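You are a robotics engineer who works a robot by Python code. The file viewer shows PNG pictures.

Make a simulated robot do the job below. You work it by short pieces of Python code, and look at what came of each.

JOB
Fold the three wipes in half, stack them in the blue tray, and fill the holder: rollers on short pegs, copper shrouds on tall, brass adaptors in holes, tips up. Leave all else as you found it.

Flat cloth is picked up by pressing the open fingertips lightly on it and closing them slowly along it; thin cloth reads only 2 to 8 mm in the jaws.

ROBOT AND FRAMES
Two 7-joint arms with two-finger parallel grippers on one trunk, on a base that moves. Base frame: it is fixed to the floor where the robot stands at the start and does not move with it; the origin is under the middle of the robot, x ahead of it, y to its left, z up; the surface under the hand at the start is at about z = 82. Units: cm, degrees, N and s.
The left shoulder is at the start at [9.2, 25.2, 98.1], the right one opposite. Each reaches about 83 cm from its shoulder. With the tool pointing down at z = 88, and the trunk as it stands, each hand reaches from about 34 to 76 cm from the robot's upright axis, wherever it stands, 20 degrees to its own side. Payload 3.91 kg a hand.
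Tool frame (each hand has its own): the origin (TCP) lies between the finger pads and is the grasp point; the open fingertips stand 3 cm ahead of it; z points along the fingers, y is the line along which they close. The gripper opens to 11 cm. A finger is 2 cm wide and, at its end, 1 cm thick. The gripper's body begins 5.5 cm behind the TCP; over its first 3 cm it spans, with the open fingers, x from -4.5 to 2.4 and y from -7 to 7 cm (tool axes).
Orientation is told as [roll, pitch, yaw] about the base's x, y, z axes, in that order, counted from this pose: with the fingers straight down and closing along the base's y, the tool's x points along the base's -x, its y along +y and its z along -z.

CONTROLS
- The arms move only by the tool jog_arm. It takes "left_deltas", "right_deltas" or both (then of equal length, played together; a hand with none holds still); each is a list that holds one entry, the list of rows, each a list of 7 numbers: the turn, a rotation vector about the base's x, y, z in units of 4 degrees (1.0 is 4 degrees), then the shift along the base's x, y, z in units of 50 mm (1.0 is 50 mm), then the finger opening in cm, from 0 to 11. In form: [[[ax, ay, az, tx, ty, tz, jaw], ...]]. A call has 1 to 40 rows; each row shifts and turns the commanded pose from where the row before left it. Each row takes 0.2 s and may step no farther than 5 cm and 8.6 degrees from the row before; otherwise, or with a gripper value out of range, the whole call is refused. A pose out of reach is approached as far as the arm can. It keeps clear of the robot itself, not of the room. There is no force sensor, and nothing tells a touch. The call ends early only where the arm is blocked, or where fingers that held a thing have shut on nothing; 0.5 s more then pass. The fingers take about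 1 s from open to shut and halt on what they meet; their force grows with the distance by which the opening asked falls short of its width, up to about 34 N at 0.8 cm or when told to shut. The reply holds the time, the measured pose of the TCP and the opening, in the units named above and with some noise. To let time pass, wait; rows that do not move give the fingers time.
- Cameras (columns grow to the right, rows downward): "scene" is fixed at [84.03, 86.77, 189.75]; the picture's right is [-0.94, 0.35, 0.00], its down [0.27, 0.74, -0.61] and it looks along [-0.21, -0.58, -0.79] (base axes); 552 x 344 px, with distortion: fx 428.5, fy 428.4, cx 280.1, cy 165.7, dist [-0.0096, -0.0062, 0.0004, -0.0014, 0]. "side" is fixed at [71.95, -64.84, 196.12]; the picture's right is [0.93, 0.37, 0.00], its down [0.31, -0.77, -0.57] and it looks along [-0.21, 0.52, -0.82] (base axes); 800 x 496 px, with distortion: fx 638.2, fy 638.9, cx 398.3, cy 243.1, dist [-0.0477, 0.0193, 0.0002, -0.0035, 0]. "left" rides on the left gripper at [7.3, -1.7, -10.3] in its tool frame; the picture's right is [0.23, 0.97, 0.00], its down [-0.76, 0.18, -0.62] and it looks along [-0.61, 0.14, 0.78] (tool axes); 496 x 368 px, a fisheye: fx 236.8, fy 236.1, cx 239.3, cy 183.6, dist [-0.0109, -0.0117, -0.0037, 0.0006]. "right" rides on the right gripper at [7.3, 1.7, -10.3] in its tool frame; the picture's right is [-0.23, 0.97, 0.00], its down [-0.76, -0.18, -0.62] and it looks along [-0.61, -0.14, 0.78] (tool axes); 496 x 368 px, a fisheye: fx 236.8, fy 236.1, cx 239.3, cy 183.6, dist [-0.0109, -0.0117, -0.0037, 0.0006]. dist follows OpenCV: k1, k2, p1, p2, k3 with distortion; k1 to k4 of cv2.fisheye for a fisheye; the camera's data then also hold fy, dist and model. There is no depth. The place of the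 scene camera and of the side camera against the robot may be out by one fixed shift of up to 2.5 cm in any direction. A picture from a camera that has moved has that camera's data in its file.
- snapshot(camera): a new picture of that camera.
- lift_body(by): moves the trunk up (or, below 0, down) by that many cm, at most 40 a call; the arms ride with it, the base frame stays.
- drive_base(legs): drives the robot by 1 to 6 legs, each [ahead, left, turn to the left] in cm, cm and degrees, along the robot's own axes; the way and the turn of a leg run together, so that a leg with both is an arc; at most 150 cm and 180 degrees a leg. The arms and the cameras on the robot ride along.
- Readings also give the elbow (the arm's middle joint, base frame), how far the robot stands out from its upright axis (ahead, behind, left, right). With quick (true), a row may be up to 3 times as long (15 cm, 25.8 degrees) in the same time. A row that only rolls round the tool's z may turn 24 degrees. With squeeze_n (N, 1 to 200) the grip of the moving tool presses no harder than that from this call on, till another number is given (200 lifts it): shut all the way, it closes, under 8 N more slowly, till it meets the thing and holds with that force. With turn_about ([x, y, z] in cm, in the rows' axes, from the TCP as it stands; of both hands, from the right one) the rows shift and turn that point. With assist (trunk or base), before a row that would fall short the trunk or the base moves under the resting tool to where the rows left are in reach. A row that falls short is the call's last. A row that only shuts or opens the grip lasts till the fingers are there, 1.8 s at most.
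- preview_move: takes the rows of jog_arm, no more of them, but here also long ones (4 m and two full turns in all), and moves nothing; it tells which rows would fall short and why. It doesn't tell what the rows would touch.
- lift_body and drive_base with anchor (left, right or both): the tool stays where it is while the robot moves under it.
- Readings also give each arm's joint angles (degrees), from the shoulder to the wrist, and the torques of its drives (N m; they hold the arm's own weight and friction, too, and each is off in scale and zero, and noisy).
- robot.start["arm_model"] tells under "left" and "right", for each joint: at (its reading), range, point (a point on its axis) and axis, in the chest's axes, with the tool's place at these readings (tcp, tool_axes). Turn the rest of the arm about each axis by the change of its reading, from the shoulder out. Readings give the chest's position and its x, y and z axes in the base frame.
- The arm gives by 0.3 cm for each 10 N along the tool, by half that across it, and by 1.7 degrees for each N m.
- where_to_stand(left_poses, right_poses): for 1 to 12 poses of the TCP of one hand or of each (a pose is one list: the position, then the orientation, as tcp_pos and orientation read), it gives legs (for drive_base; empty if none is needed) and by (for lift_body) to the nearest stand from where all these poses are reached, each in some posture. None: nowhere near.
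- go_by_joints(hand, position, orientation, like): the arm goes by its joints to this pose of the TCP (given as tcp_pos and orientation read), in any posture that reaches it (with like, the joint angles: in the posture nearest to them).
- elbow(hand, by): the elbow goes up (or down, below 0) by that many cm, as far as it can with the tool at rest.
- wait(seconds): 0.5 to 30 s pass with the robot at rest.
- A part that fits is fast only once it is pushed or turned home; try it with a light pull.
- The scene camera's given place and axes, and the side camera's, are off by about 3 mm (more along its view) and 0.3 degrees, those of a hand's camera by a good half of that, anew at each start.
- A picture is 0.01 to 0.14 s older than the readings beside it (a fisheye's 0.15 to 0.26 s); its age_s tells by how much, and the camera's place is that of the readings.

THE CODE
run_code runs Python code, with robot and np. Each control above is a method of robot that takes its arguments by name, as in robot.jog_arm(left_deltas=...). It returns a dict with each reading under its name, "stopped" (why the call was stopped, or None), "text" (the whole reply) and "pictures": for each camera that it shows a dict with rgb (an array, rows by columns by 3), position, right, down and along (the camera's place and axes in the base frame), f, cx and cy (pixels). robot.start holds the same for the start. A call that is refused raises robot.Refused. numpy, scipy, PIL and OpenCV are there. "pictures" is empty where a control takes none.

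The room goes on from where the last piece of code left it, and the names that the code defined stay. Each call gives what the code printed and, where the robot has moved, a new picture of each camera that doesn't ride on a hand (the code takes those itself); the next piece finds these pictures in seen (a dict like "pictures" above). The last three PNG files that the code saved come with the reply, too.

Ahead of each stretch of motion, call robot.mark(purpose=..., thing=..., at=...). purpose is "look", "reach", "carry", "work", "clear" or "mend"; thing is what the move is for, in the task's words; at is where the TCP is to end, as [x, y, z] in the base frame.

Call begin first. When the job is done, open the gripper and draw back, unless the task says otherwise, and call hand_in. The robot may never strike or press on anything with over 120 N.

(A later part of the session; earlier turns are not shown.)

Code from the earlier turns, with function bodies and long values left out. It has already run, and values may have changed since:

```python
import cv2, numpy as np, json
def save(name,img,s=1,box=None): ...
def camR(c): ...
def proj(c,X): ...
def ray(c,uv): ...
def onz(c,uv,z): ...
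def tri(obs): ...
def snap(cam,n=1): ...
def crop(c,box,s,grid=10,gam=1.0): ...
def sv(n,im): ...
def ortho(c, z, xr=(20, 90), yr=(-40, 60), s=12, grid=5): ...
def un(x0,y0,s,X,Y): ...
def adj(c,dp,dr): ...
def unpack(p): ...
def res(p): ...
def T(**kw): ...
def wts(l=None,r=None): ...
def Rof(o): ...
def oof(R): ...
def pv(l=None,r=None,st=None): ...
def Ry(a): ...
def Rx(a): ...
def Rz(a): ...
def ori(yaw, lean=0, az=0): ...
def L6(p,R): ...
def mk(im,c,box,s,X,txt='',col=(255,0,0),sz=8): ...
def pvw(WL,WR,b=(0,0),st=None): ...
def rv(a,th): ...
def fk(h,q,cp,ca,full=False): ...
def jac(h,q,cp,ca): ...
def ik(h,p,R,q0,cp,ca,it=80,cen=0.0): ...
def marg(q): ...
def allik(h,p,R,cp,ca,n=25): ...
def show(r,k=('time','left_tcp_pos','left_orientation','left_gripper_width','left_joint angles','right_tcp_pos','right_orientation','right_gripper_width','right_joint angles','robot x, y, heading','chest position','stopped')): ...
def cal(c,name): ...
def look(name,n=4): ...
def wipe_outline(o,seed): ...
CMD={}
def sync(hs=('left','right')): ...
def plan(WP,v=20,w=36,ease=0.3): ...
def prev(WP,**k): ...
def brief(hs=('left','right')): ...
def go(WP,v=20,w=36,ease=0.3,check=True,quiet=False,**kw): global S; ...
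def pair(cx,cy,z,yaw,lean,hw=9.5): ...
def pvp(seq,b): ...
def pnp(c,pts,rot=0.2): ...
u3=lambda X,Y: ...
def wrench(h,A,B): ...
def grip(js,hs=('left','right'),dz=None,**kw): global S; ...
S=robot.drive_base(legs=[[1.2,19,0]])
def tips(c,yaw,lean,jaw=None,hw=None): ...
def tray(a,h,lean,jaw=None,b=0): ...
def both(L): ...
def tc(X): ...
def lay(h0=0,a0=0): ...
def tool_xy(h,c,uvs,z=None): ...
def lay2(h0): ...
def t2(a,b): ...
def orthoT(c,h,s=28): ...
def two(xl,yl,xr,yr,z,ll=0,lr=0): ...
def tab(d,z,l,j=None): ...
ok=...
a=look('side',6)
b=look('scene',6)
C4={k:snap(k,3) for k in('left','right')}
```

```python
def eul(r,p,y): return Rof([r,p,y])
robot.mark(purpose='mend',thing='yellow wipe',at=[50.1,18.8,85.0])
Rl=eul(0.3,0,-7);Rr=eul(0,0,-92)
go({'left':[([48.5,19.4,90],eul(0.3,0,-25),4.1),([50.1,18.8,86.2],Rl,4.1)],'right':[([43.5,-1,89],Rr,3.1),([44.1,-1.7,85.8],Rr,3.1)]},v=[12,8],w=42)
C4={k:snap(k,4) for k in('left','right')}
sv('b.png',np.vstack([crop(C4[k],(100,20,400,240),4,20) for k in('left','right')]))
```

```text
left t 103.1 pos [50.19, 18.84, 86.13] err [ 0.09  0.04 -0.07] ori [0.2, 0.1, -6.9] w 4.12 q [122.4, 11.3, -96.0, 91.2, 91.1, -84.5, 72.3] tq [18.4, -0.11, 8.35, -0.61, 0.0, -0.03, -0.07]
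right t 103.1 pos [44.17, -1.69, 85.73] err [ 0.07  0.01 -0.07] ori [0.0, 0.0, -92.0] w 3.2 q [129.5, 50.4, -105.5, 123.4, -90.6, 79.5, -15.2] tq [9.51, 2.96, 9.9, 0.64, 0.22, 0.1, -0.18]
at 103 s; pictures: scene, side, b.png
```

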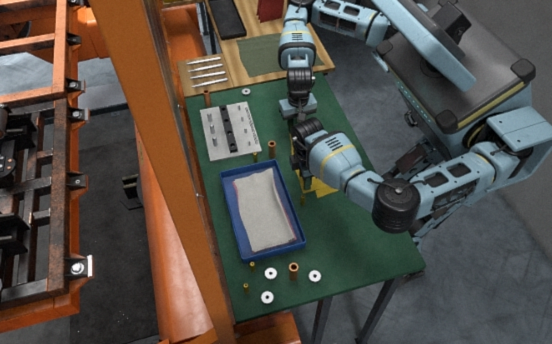

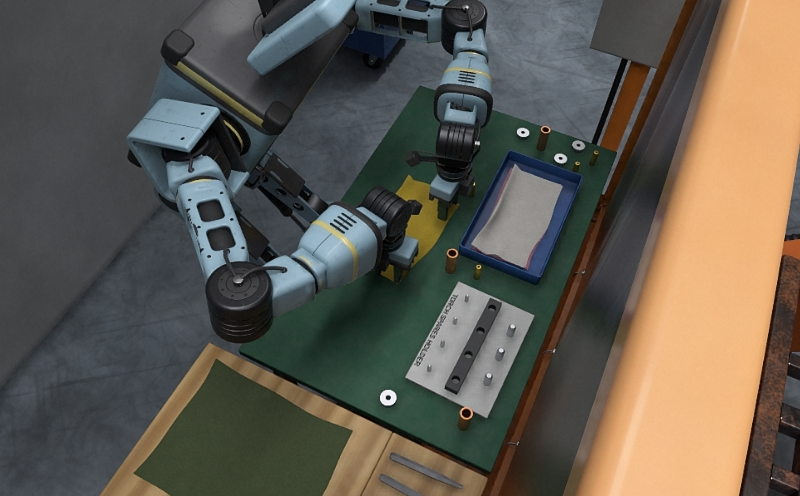

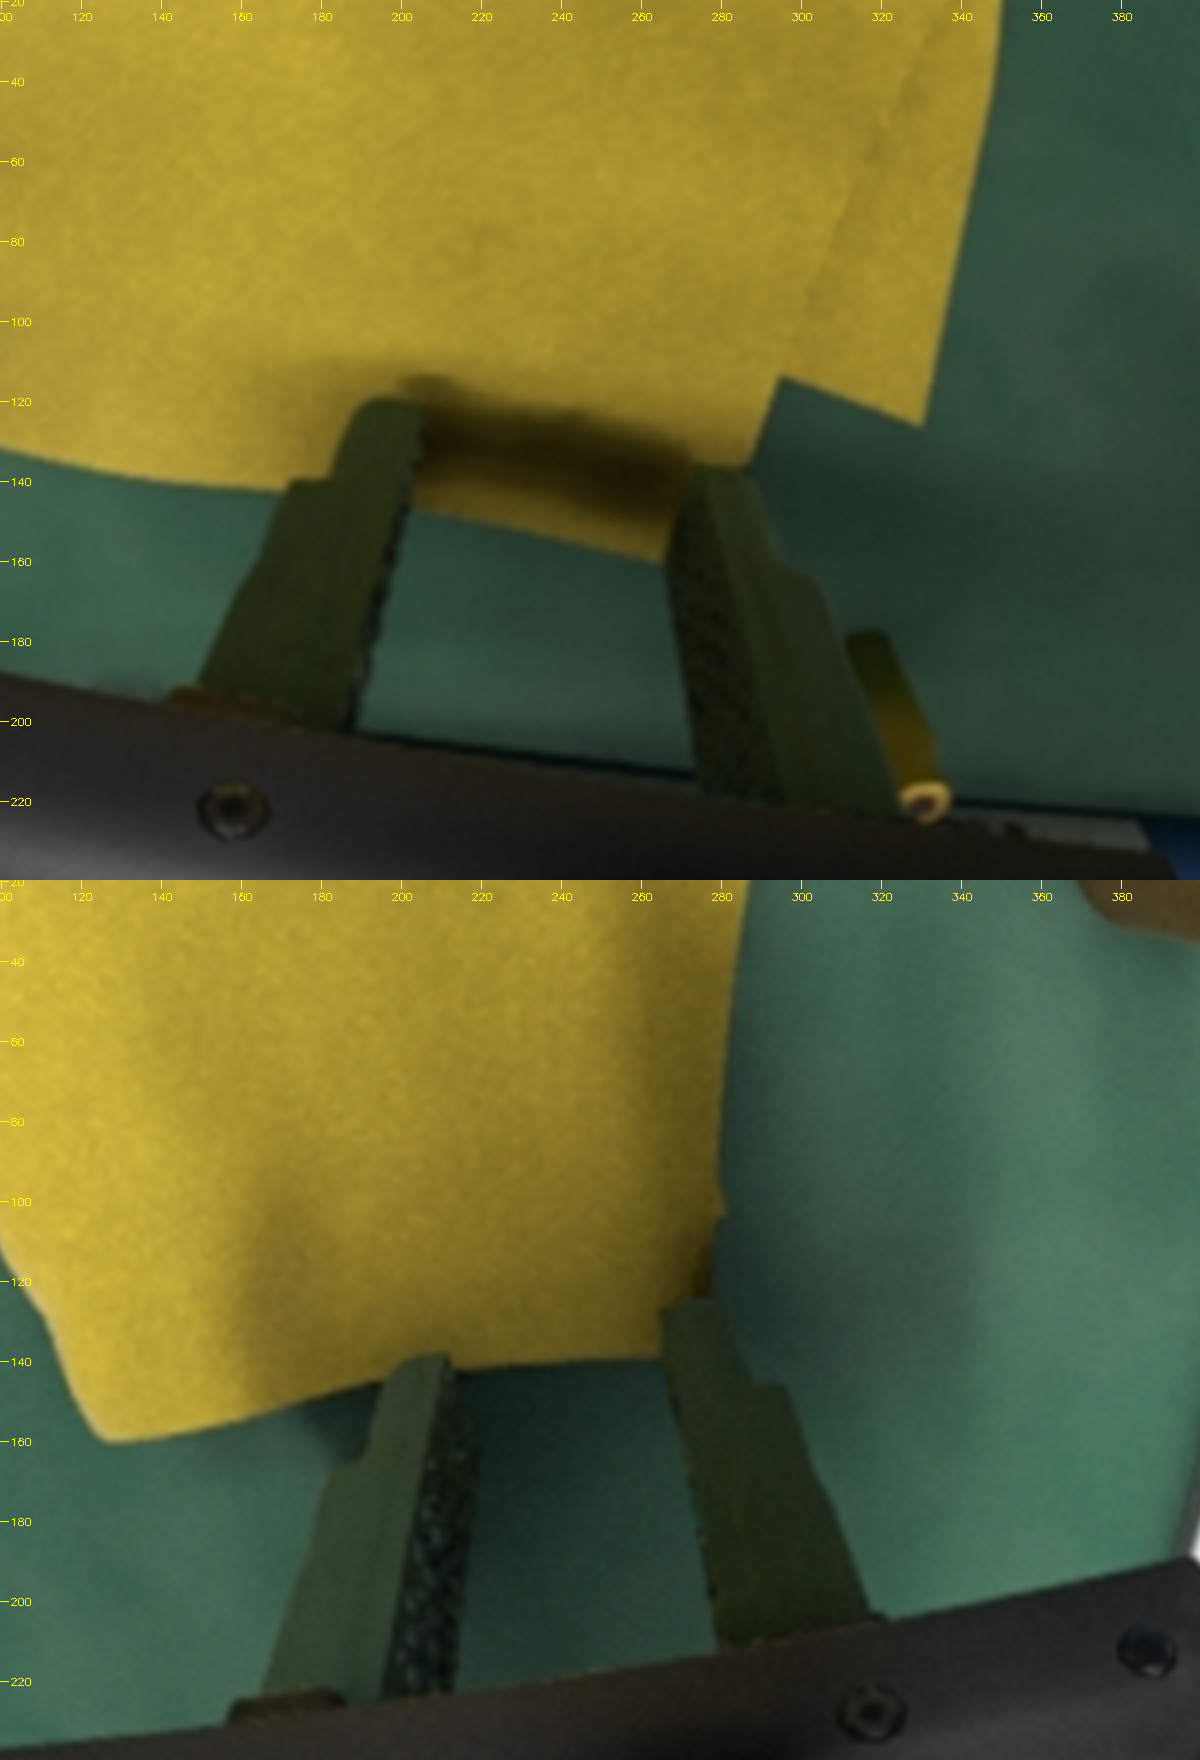

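```python
def toolortho(h,c,z,rx=6,ry=8,s=45,w=None,gam=0.7,p=None):
    p=np.array(S[h+'_tcp_pos']) if p is None else p;R=Rof(S[h+'_orientation'])
    ex=-R[:,0].copy();ex[2]=0;ex/=np.linalg.norm(ex);ey=np.array([-ex[1],ex[0],0])
    A=rx-np.arange(int(2*rx*s))/s;B=ry-np.arange(int(2*ry*s))/s;Bm,Am=np.meshgrid(B,A)
    pts=np.array([p[0],p[1],z])+Am.ravel()[:,None]*ex+Bm.ravel()[:,None]*ey
    uv=proj(c,pts).astype(np.float32).reshape(Am.shape+(2,))
    im=cv2.remap(np.ascontiguousarray(c['rgb']),uv[...,0],uv[...,1],cv2.INTER_CUBIC); im=(255*(im/255.)**gam).astype(np.uint8)
    f=lambda a,b:(int(round((ry-b)*s)),int(round((rx-a)*s)))
    for a in range(-int(rx),int(rx)+1):
        cv2.putText(im,str(a),(2,f(a,0)[1]+4),0,0.4,(255,255,255),1)
        for b in range(-int(ry),int(ry)+1): cv2.drawMarker(im,f(a,b),(255,0,0),cv2.MARKER_CROSS,4,1)
    for b in range(-int(ry),int(ry)+1): cv2.putText(im,str(b),(f(0,b)[0]-6,12),0,0.4,(255,255,255),1)
    w=S[h+'_gripper_width'] if w is None else w
    for sg in(1,-1): cv2.rectangle(im,f(1,sg*w/2),f(-1,sg*(w/2+1)),(0,255,255),1)
    return im
sv('a.png',np.vstack([toolortho('left',C4['left'],82.15),toolortho('right',C4['right'],81.75)]))
```

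```text
at 103 s; pictures: a.png
```

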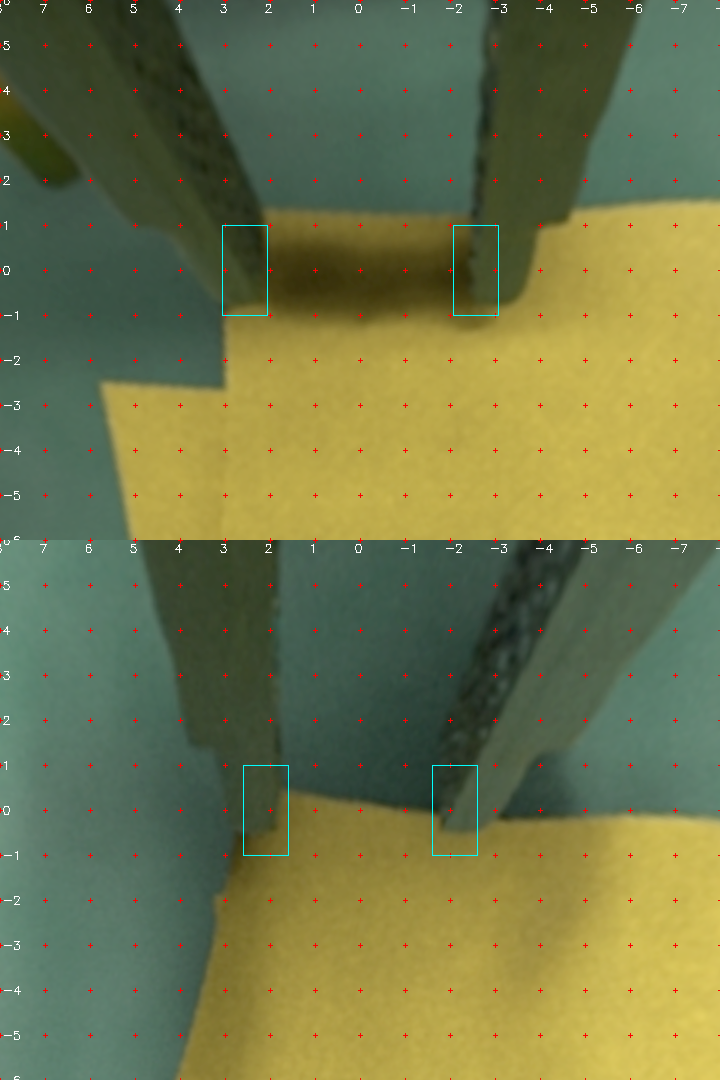

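```python
go({'left':[([49.85,18.6,85.0],)],'right':[([44.1,-1.42,84.52],)]},v=2.5)
```

```text
left t 104.4 pos [50.02, 18.73, 85.33] err [0.17 0.13 0.33] ori [0.2, -0.3, -7.0] w 4.12 q [121.6, 11.2, -96.4, 91.5, 89.9, -83.8, 72.8] tq [15.12, -1.09, 5.97, 0.52, 0.46, 0.46, -0.06]
right t 104.4 pos [44.13, -1.4, 84.79] err [0.03 0.02 0.27] ori [0.0, -0.1, -91.9] w 3.08 q [128.2, 49.7, -105.9, 123.0, -92.0, 78.8, -14.6] tq [8.34, 1.3, 8.0, 1.08, 0.29, -0.5, -0.24]
at 104 s; pictures: scene, side
```

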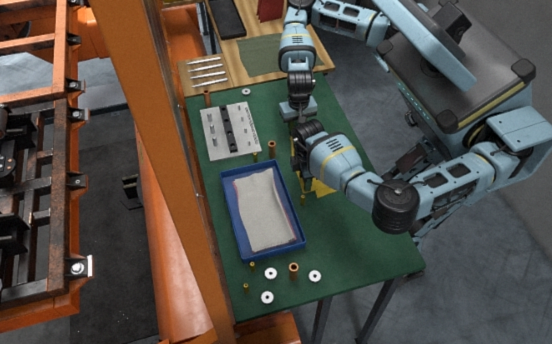

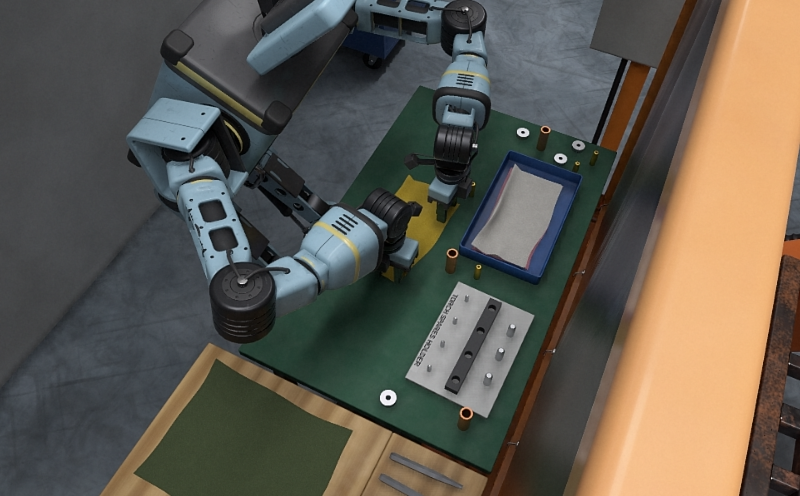

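```python
def pinch(j0,n=11):
    global S
    args={}
    for h,j in j0.items():
        js=list(np.linspace(j,0,n+1)[1:])+[0,0,0]
        args[h+'_deltas']=[[[0,0,0,0,0,0.002,float(x)] for x in js]]
    S=robot.jog_arm(**args)
    for h in j0: CMD[h][2]=0.; CMD[h][0]=CMD[h][0]+[0,0,0.01*(n+3)]
    brief(list(j0))
    if S['stopped']:
        sync(list(j0)); grip([0,0],hs=list(j0))
pinch({'left':4.1,'right':3.1},10)
C4={k:snap(k,4) for k in('left','right')}
sv('b.png',np.vstack([crop(C4[k],(100,20,400,240),4,20,0.8) for k in('left','right')]))
```

```text
left t 109.5 pos [49.92, 18.39, 85.33] err [ 0.07 -0.21  0.2 ] ori [0.0, 0.0, -7.1] w 0.25 q [121.3, 10.8, -96.3, 91.1, 90.0, -83.8, 72.6] tq [16.68, 2.15, 5.38, -1.25, -0.47, -0.8, -0.11]
right t 109.5 pos [44.22, -1.25, 84.78] err [0.12 0.17 0.13] ori [0.0, 0.5, -91.8] w 0.15 q [128.7, 49.5, -106.7, 122.8, -91.7, 77.7, -14.9] tq [8.59, 4.2, 7.57, 0.14, 0.33, 0.78, -0.32]
at 110 s; pictures: scene, side, b.png
```

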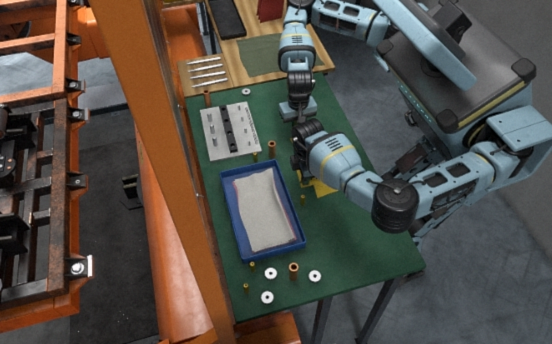

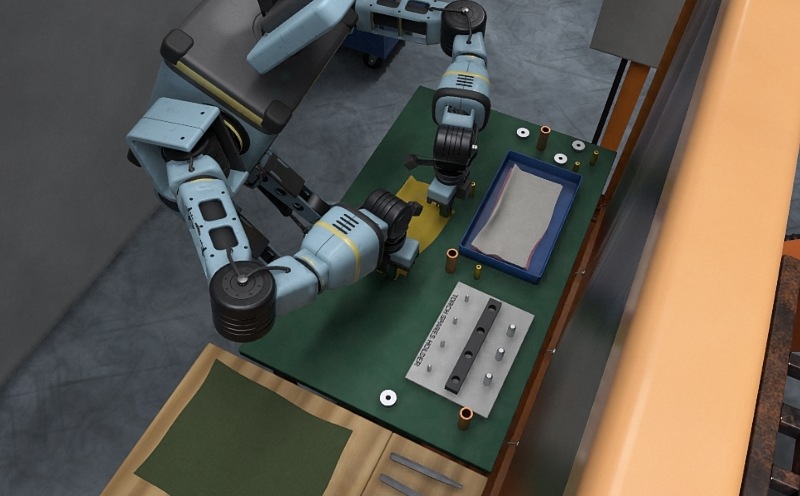

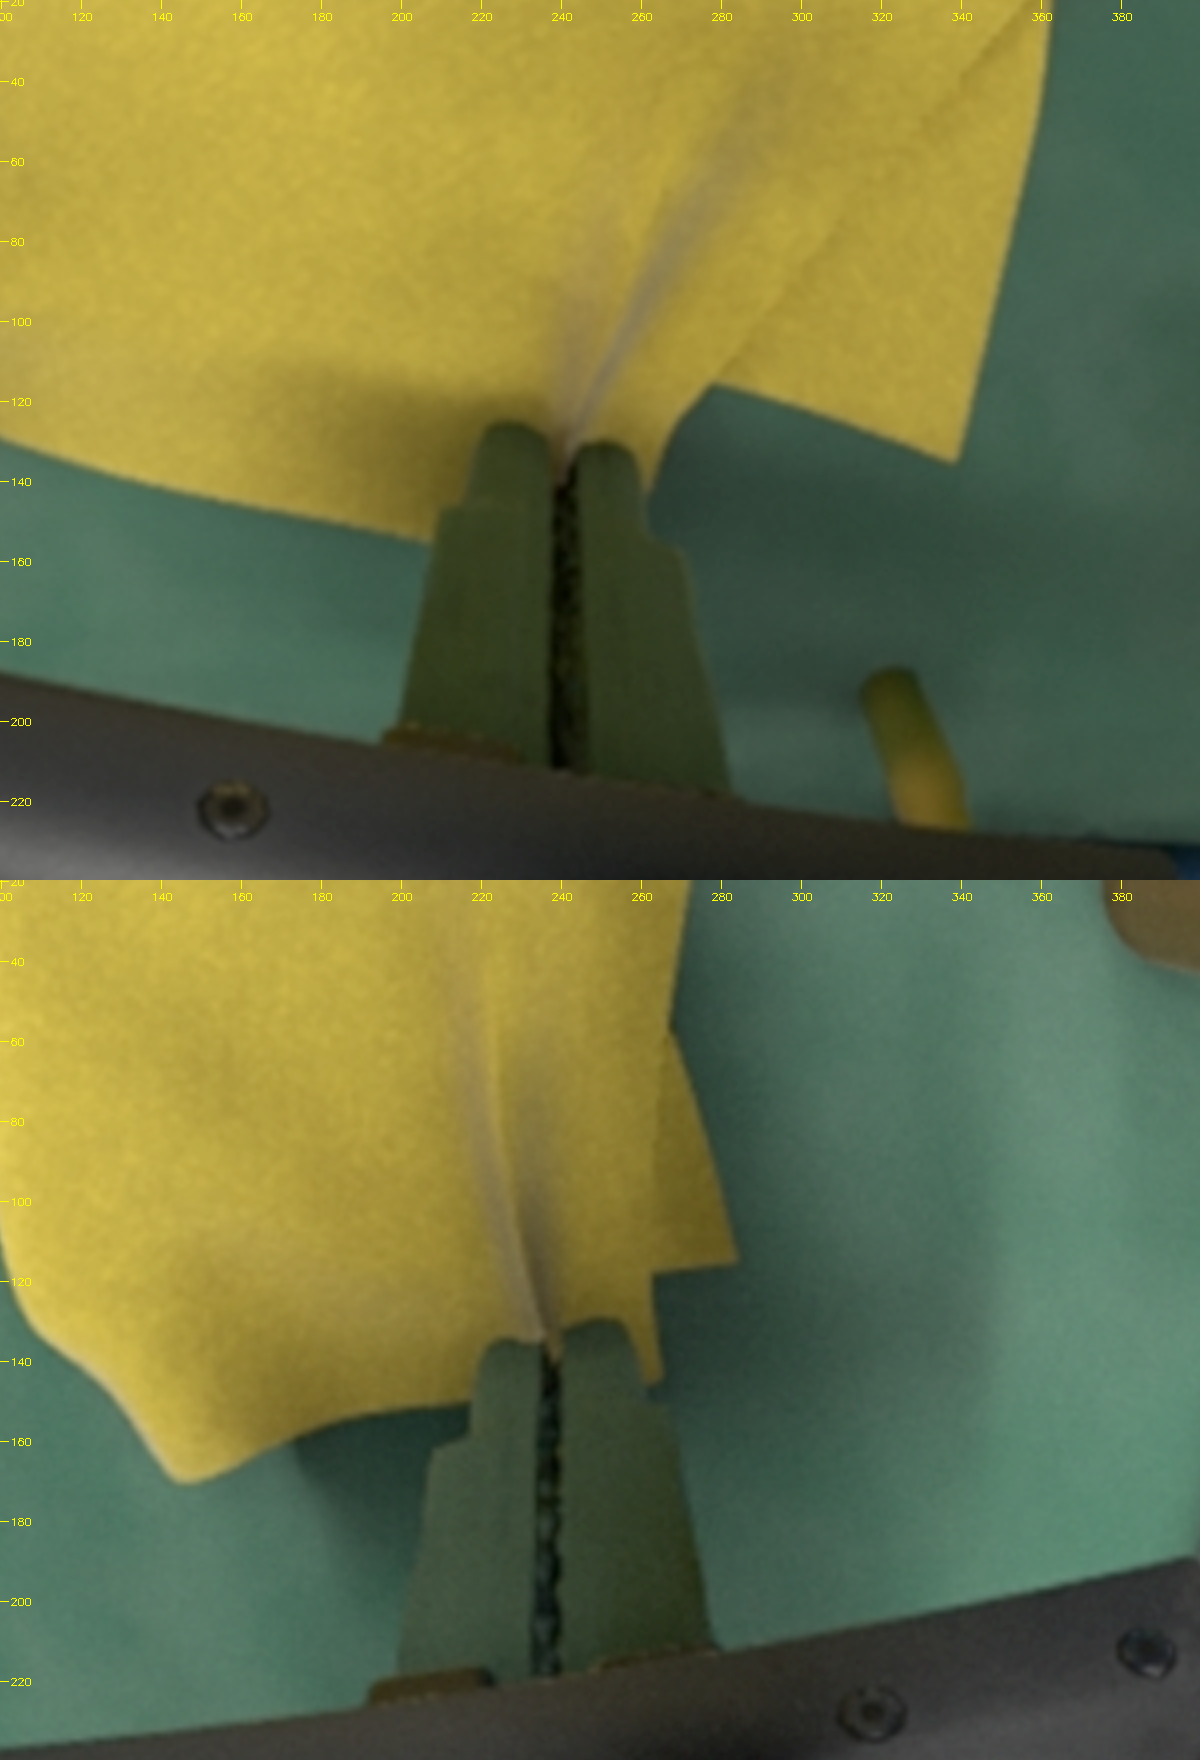

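```python
def edge(c,yaw,hw=10.1,jaw=None):
    c=np.array(c,float);d=Rz(yaw)@np.array([0,hw,0]);dy=yaw+16
    return {'left':(c+d+[0,0,3],eul(0.3,0,-7+dy),jaw),'right':(c-d+[0,0,2.55],eul(0,0,-92+dy),jaw)}
print(CMD['left'][0],CMD['right'][0],edge([47.05,8.6,82.2],-16,10.25))
go(both([edge([46.9,8.6,83.2],-16,10.2),edge([46,8.7,86],-15.5),edge([42.5,9.2,93],-13),edge([41,9.8,101],-10),edge([40,10.2,107.3],-8)]),v=[2.5,6,10,11,10])
sv('b.png',np.hstack([crop(look('side'),(300,110,520,330),3.5,20),crop(look('scene'),(240,60,394,214),5,20)]))
C4={k:snap(k,2) for k in('left','right')}
sv('a.png',np.vstack([crop(C4[k],(0,0,496,260),2,50) for k in('left','right')]))
```

```text
[49.85 18.6  85.13] [44.1  -1.42 84.65] {'left': (array([49.88, 18.45, 85.2 ]), array([[-0.99,  0.12,  0.  ],
       [ 0.12,  0.99,  0.01],
       [-0.  ,  0.01, -1.  ]]), None), 'right': (array([44.22, -1.25, 84.75]), array([[ 0.03,  1.  ,  0.  ],
       [ 1.  , -0.03,  0.  ],
       [ 0.  ,  0.  , -1.  ]]), None)}
left t 113.5 pos [41.46, 20.19, 110.17] err [ 0.05 -0.01 -0.13] ori [0.3, 0.1, 0.7] w 0.25 q [144.5, 14.0, -78.4, 98.8, 115.6, -102.8, 90.2] tq [15.97, 1.64, 7.16, -2.88, -0.05, -0.34, -0.02]
right t 113.5 pos [38.59, 0.29, 109.78] err [-0.    0.09 -0.07] ori [0.1, 0.0, -84.0] w 0.15 q [154.3, 47.4, -87.3, 120.7, -56.6, 100.9, -18.3] tq [8.83, 0.78, 7.76, -3.9, 0.22, 0.38, -0.21]
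at 117 s; pictures: scene, side, b.png, a.png
```

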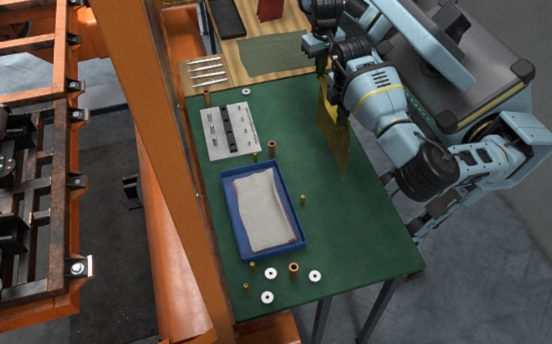

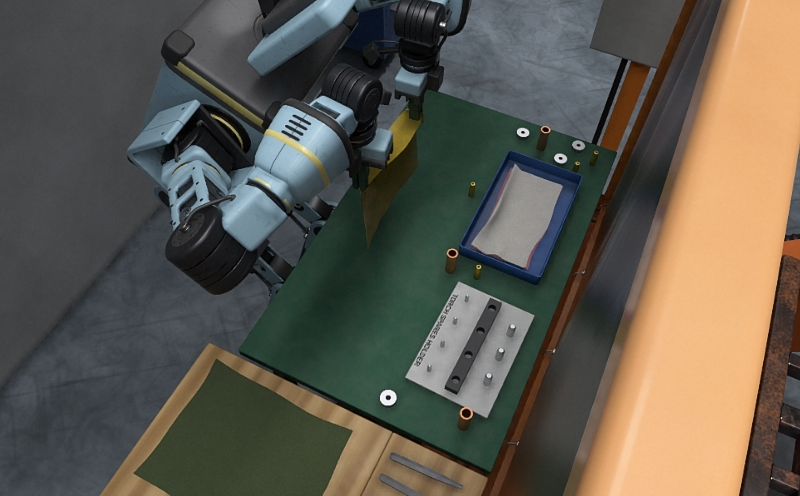

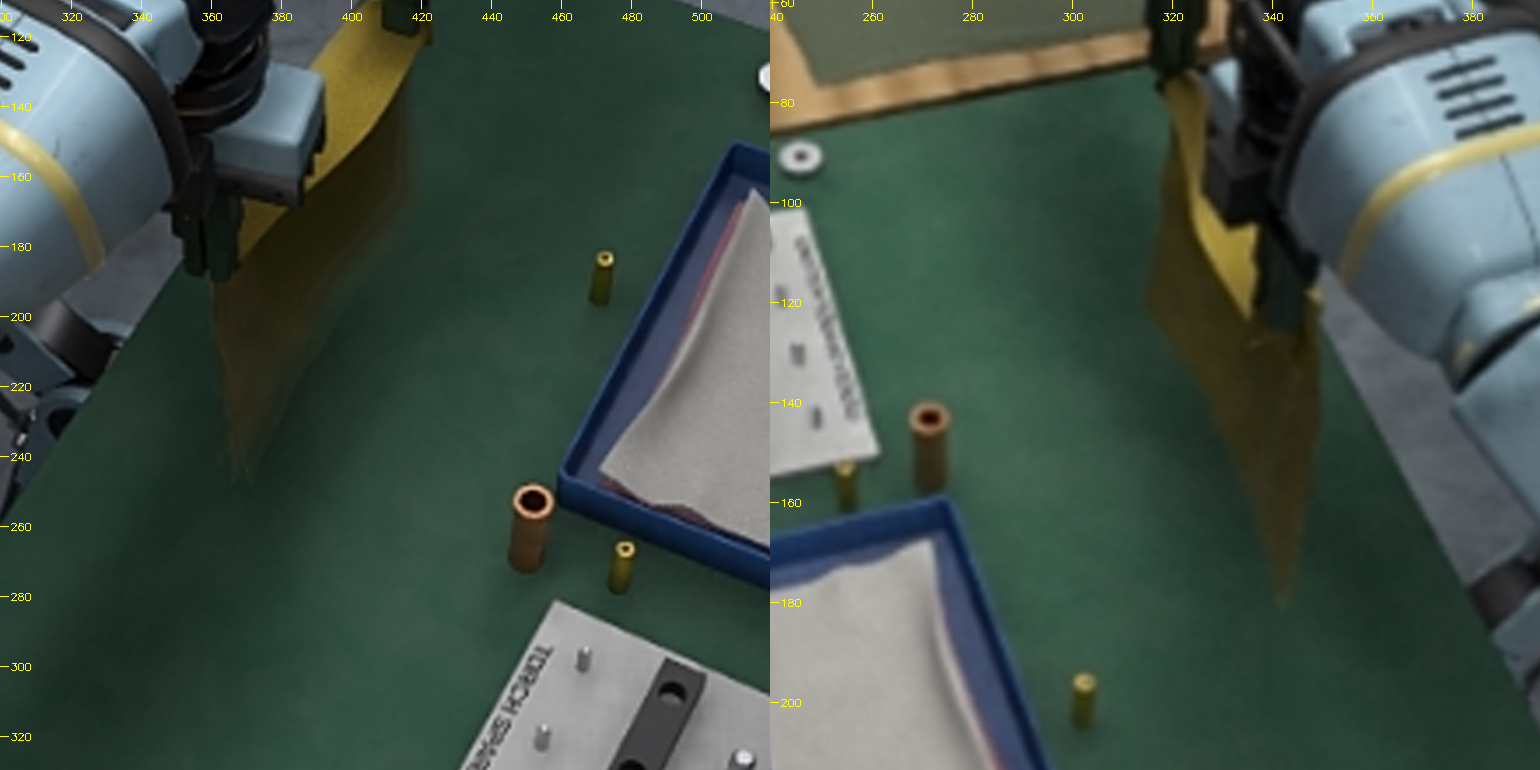

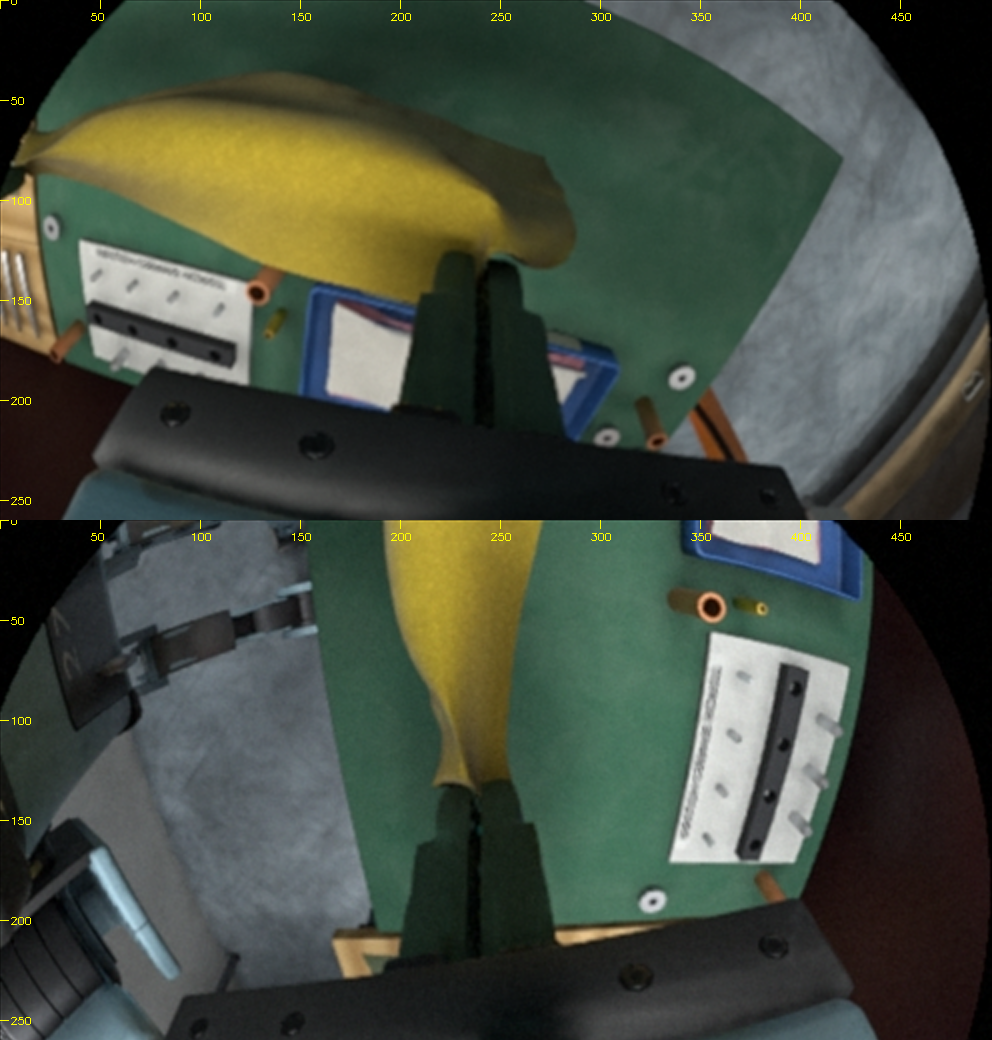

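```python
a=look('side',4);b=look('scene',4)
sv('b.png',np.hstack([crop(a,(330,120,450,270),6,20,0.6),crop(b,(280,50,400,200),6,20,0.6)]))
print(S['left_tcp_pos'],S['right_tcp_pos'])
```

```text
[41.46, 20.19, 110.17] [38.59, 0.29, 109.78]
at 117 s; pictures: b.png
```

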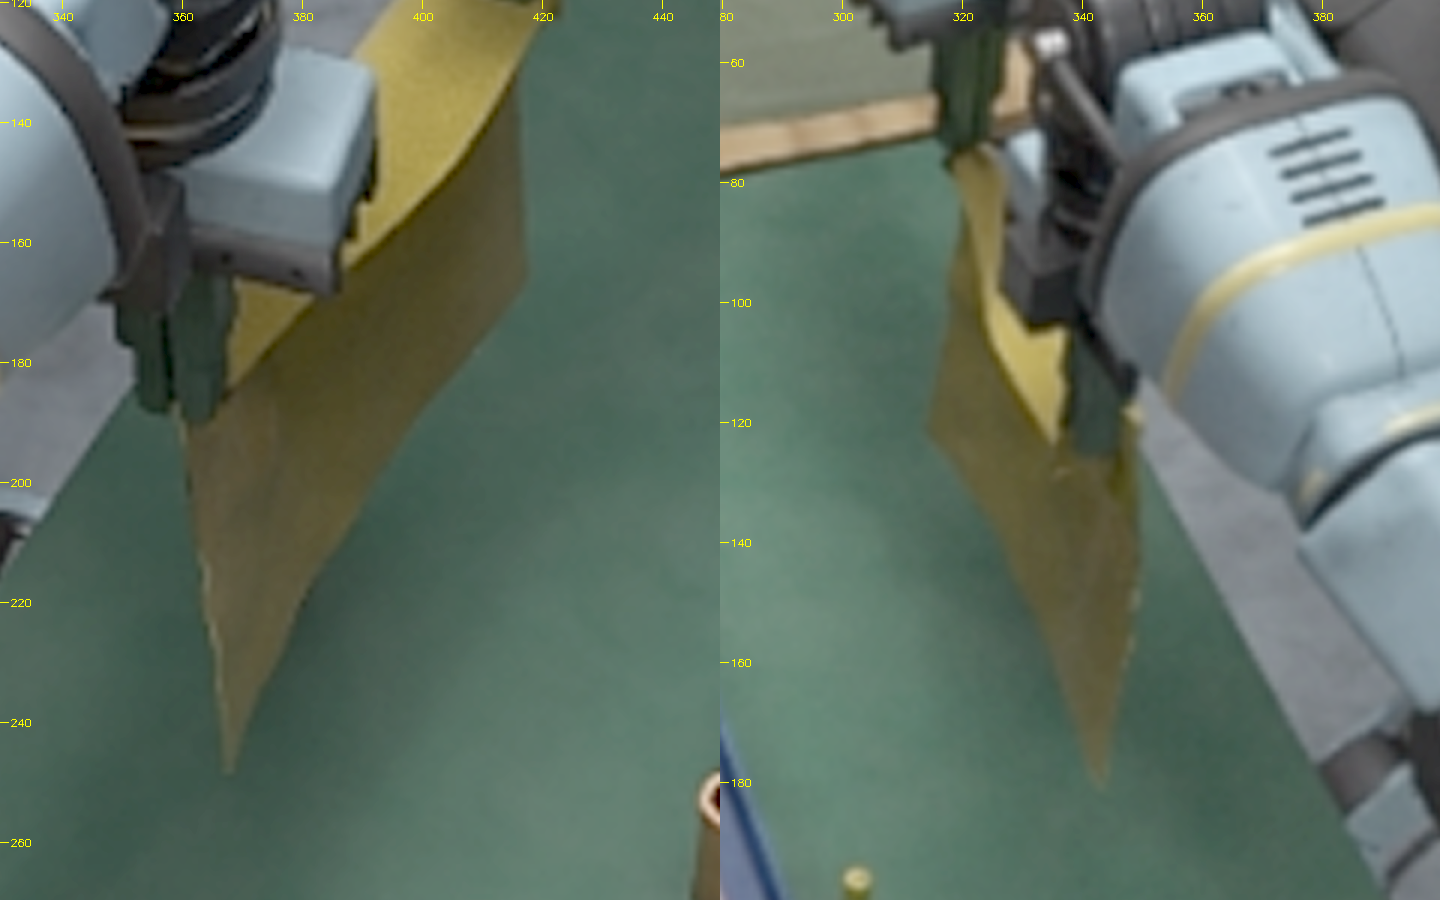

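```python
print(tri([(a,un(330,120,6,227,775)),(b,un(280,50,6,206,433))]))
print(tri([(a,un(330,120,6,528,283)),(b,un(280,50,6,382,792))]))
robot.mark(purpose='mend',thing='yellow wipe',at=[51.5,19.5,86])
S=robot.drive_base(legs=[[-8,-2,0]]); sync(); brief(); print(S['robot x, y, heading'])
```

```text
(array([39.1 ,  0.25, 87.05]), [array([0., 0.]), array([ 0., -0.])])
(array([40.46, 25.05, 86.48]), [array([-0.2, -0.2]), array([-0.2,  0.1])])
left t 118.2 pos [33.05, 18.16, 110.2] err [0. 0. 0.] ori [0.2, 0.1, 0.9] w 0.25 q [144.5, 14.0, -78.4, 98.8, 115.5, -102.7, 90.1] tq [16.1, 2.11, 7.04, -2.86, -0.16, -0.25, 0.0]
right t 118.2 pos [30.25, -1.76, 109.74] err [0. 0. 0.] ori [0.1, 0.0, -83.9] w 0.15 q [154.3, 47.4, -87.4, 120.7, -56.6, 100.8, -18.3] tq [8.74, 1.7, 7.98, -3.26, 0.13, 0.25, -0.29]
[-7.46, 17.01, 0.7]
at 118 s; pictures: scene, side
```

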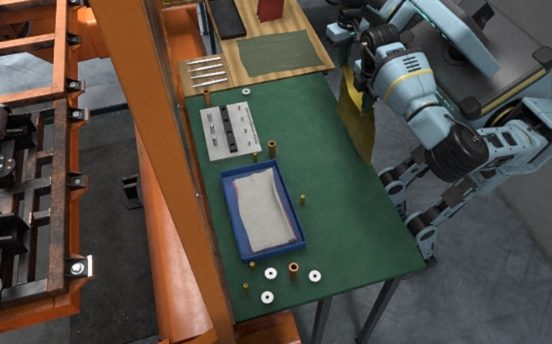

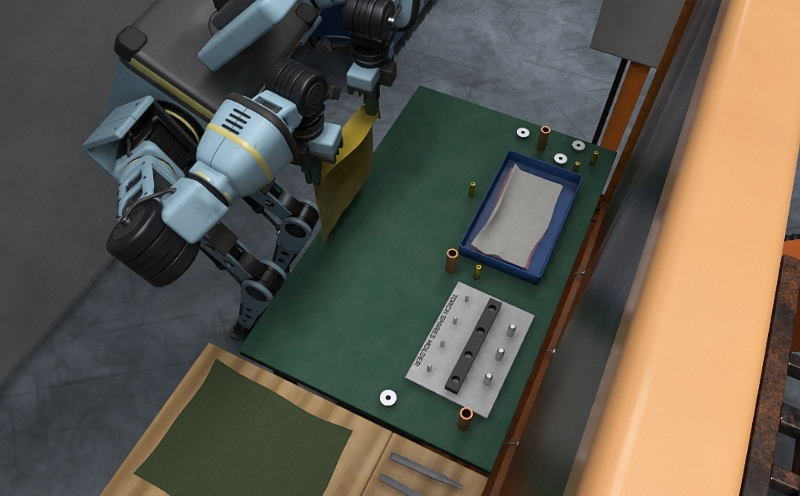

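```python
ok=go(both([edge([29.4,8.2,104.4],-8),edge([29.6,8.2,103.0],-8),edge([31.7,8.1,101.8],-8),edge([36,7.9,98.1],-8.5),edge([42,7.6,91.9],-9.5),edge([47.5,7.3,86.2],-10.5),edge([50.3,7.1,83.0],-11)]),v=[6,4,6,9,11,10,6])
a=look('side',4);b=look('scene',4)
sv('a.png',np.vstack([ortho(a,82.2,(24,58),(-8,30),20,2),ortho(b,82.2,(24,58),(-8,30),20,2)]))
C4={k:snap(k,2) for k in('left','right')}
sv('b.png',np.vstack([crop(C4[k],(0,0,496,260),2,50) for k in('left','right')]))
```

```text
left t 127.3 pos [52.26, 17.01, 85.99] err [ 0.03 -0.   -0.01] ori [0.4, 0.1, -2.0] w 0.25 q [121.2, 2.7, -95.1, 61.2, 92.2, -85.9, 55.7] tq [21.09, 1.11, 6.78, -0.79, -0.13, -0.17, -0.04]
right t 127.3 pos [48.42, -2.8, 85.51] err [ 0.05  0.01 -0.04] ori [-0.2, 0.2, -86.9] w 0.15 q [127.0, 38.0, -103.5, 93.3, -85.7, 79.7, -38.0] tq [12.88, 3.74, 10.28, -0.11, 0.13, 0.2, -0.23]
at 127 s; pictures: scene, side, a.png, b.png
```

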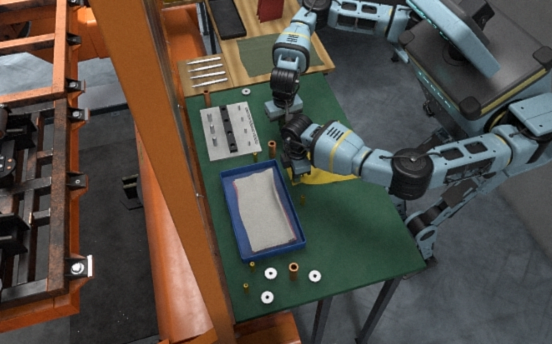

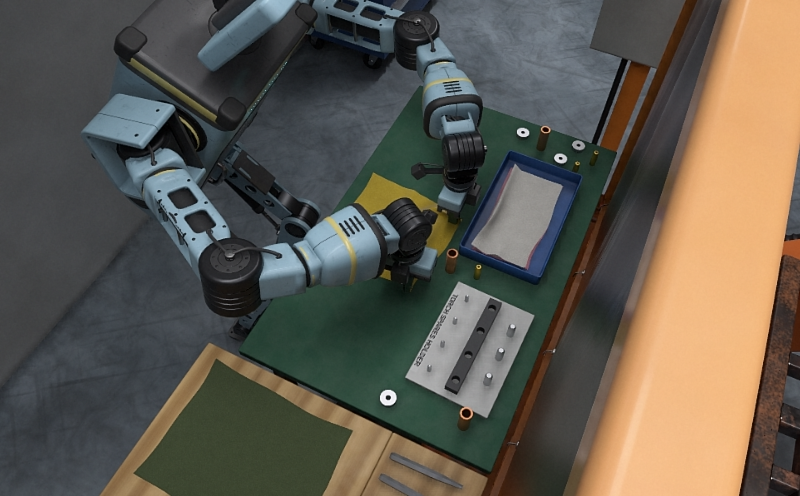

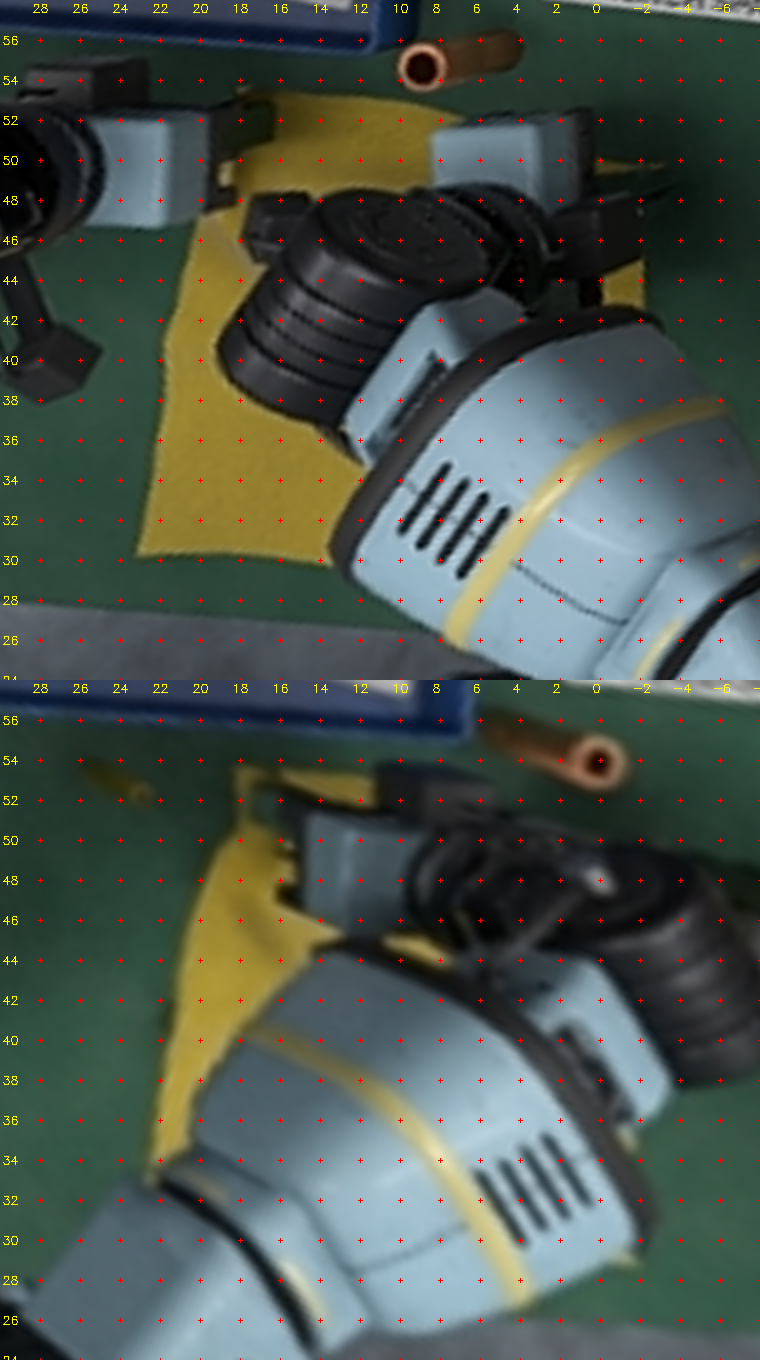

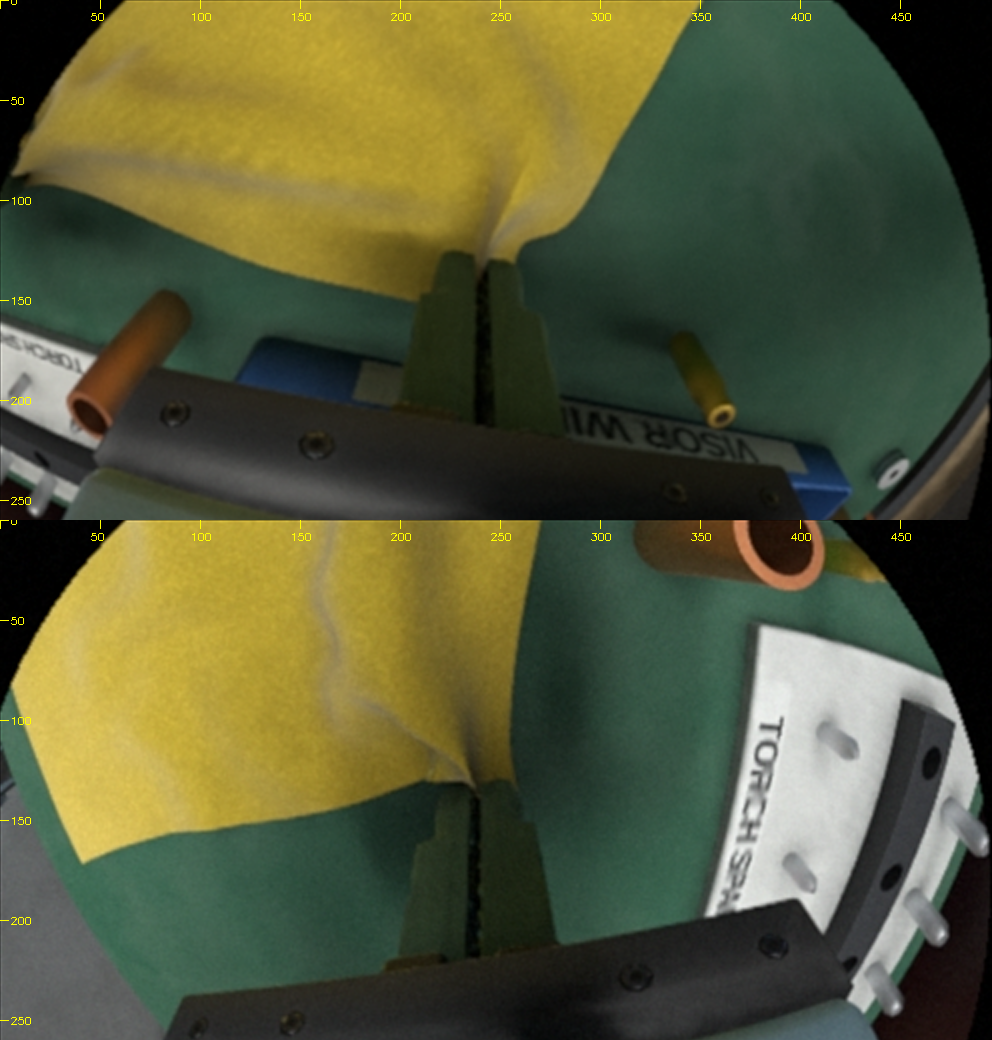

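```python
ok=go(both([edge([51.0,7.1,82.9],-11,10.15,0),edge([51.0,7.1,83.0],-11,10.15,2.0),edge([51.0,7.1,83.6],-11,10.15,3.6),edge([50.3,7.3,86.5],-11,10.1,4.2),
   {'left':([46.5,19,92],eul(0.5,0,-50),4.8),'right':([44.5,-1,91.5],eul(0,0,-92),4.8)},{'left':([43,19.6,92],eul(0.6,0,-95),4.8),'right':([41,0.2,91.5],eul(0,0,-95),4.8)}]),v=[2,2,2,7,12,12],w=42)
a=look('side',4);b=look('scene',4)
sv('a.png',np.vstack([ortho(a,82.2,(24,58),(-8,30),20,2),ortho(b,82.2,(24,58),(-8,30),20,2)]))
C4={k:snap(k,4) for k in('left','right')}
sv('b.png',np.vstack([crop(C4[k],(0,0,496,260),3,50) for k in('left','right')]))
```

```text
left t 133.1 pos [43.02, 19.59, 91.95] err [ 0.02 -0.01 -0.05] ori [0.7, -0.3, -95.0] w 4.8 q [125.9, 16.0, -90.4, 93.0, 93.9, -90.2, -18.7] tq [18.61, -0.11, 8.24, -0.98, -0.01, -0.01, -0.03]
right t 133.1 pos [41.09, 0.21, 91.51] err [0.09 0.01 0.01] ori [-0.2, 0.0, -95.1] w 4.8 q [133.7, 40.7, -100.7, 110.3, -81.8, 84.5, -15.9] tq [11.04, 2.66, 10.39, -0.85, 0.26, 0.22, -0.34]
at 133 s; pictures: scene, side, a.png, b.png
```

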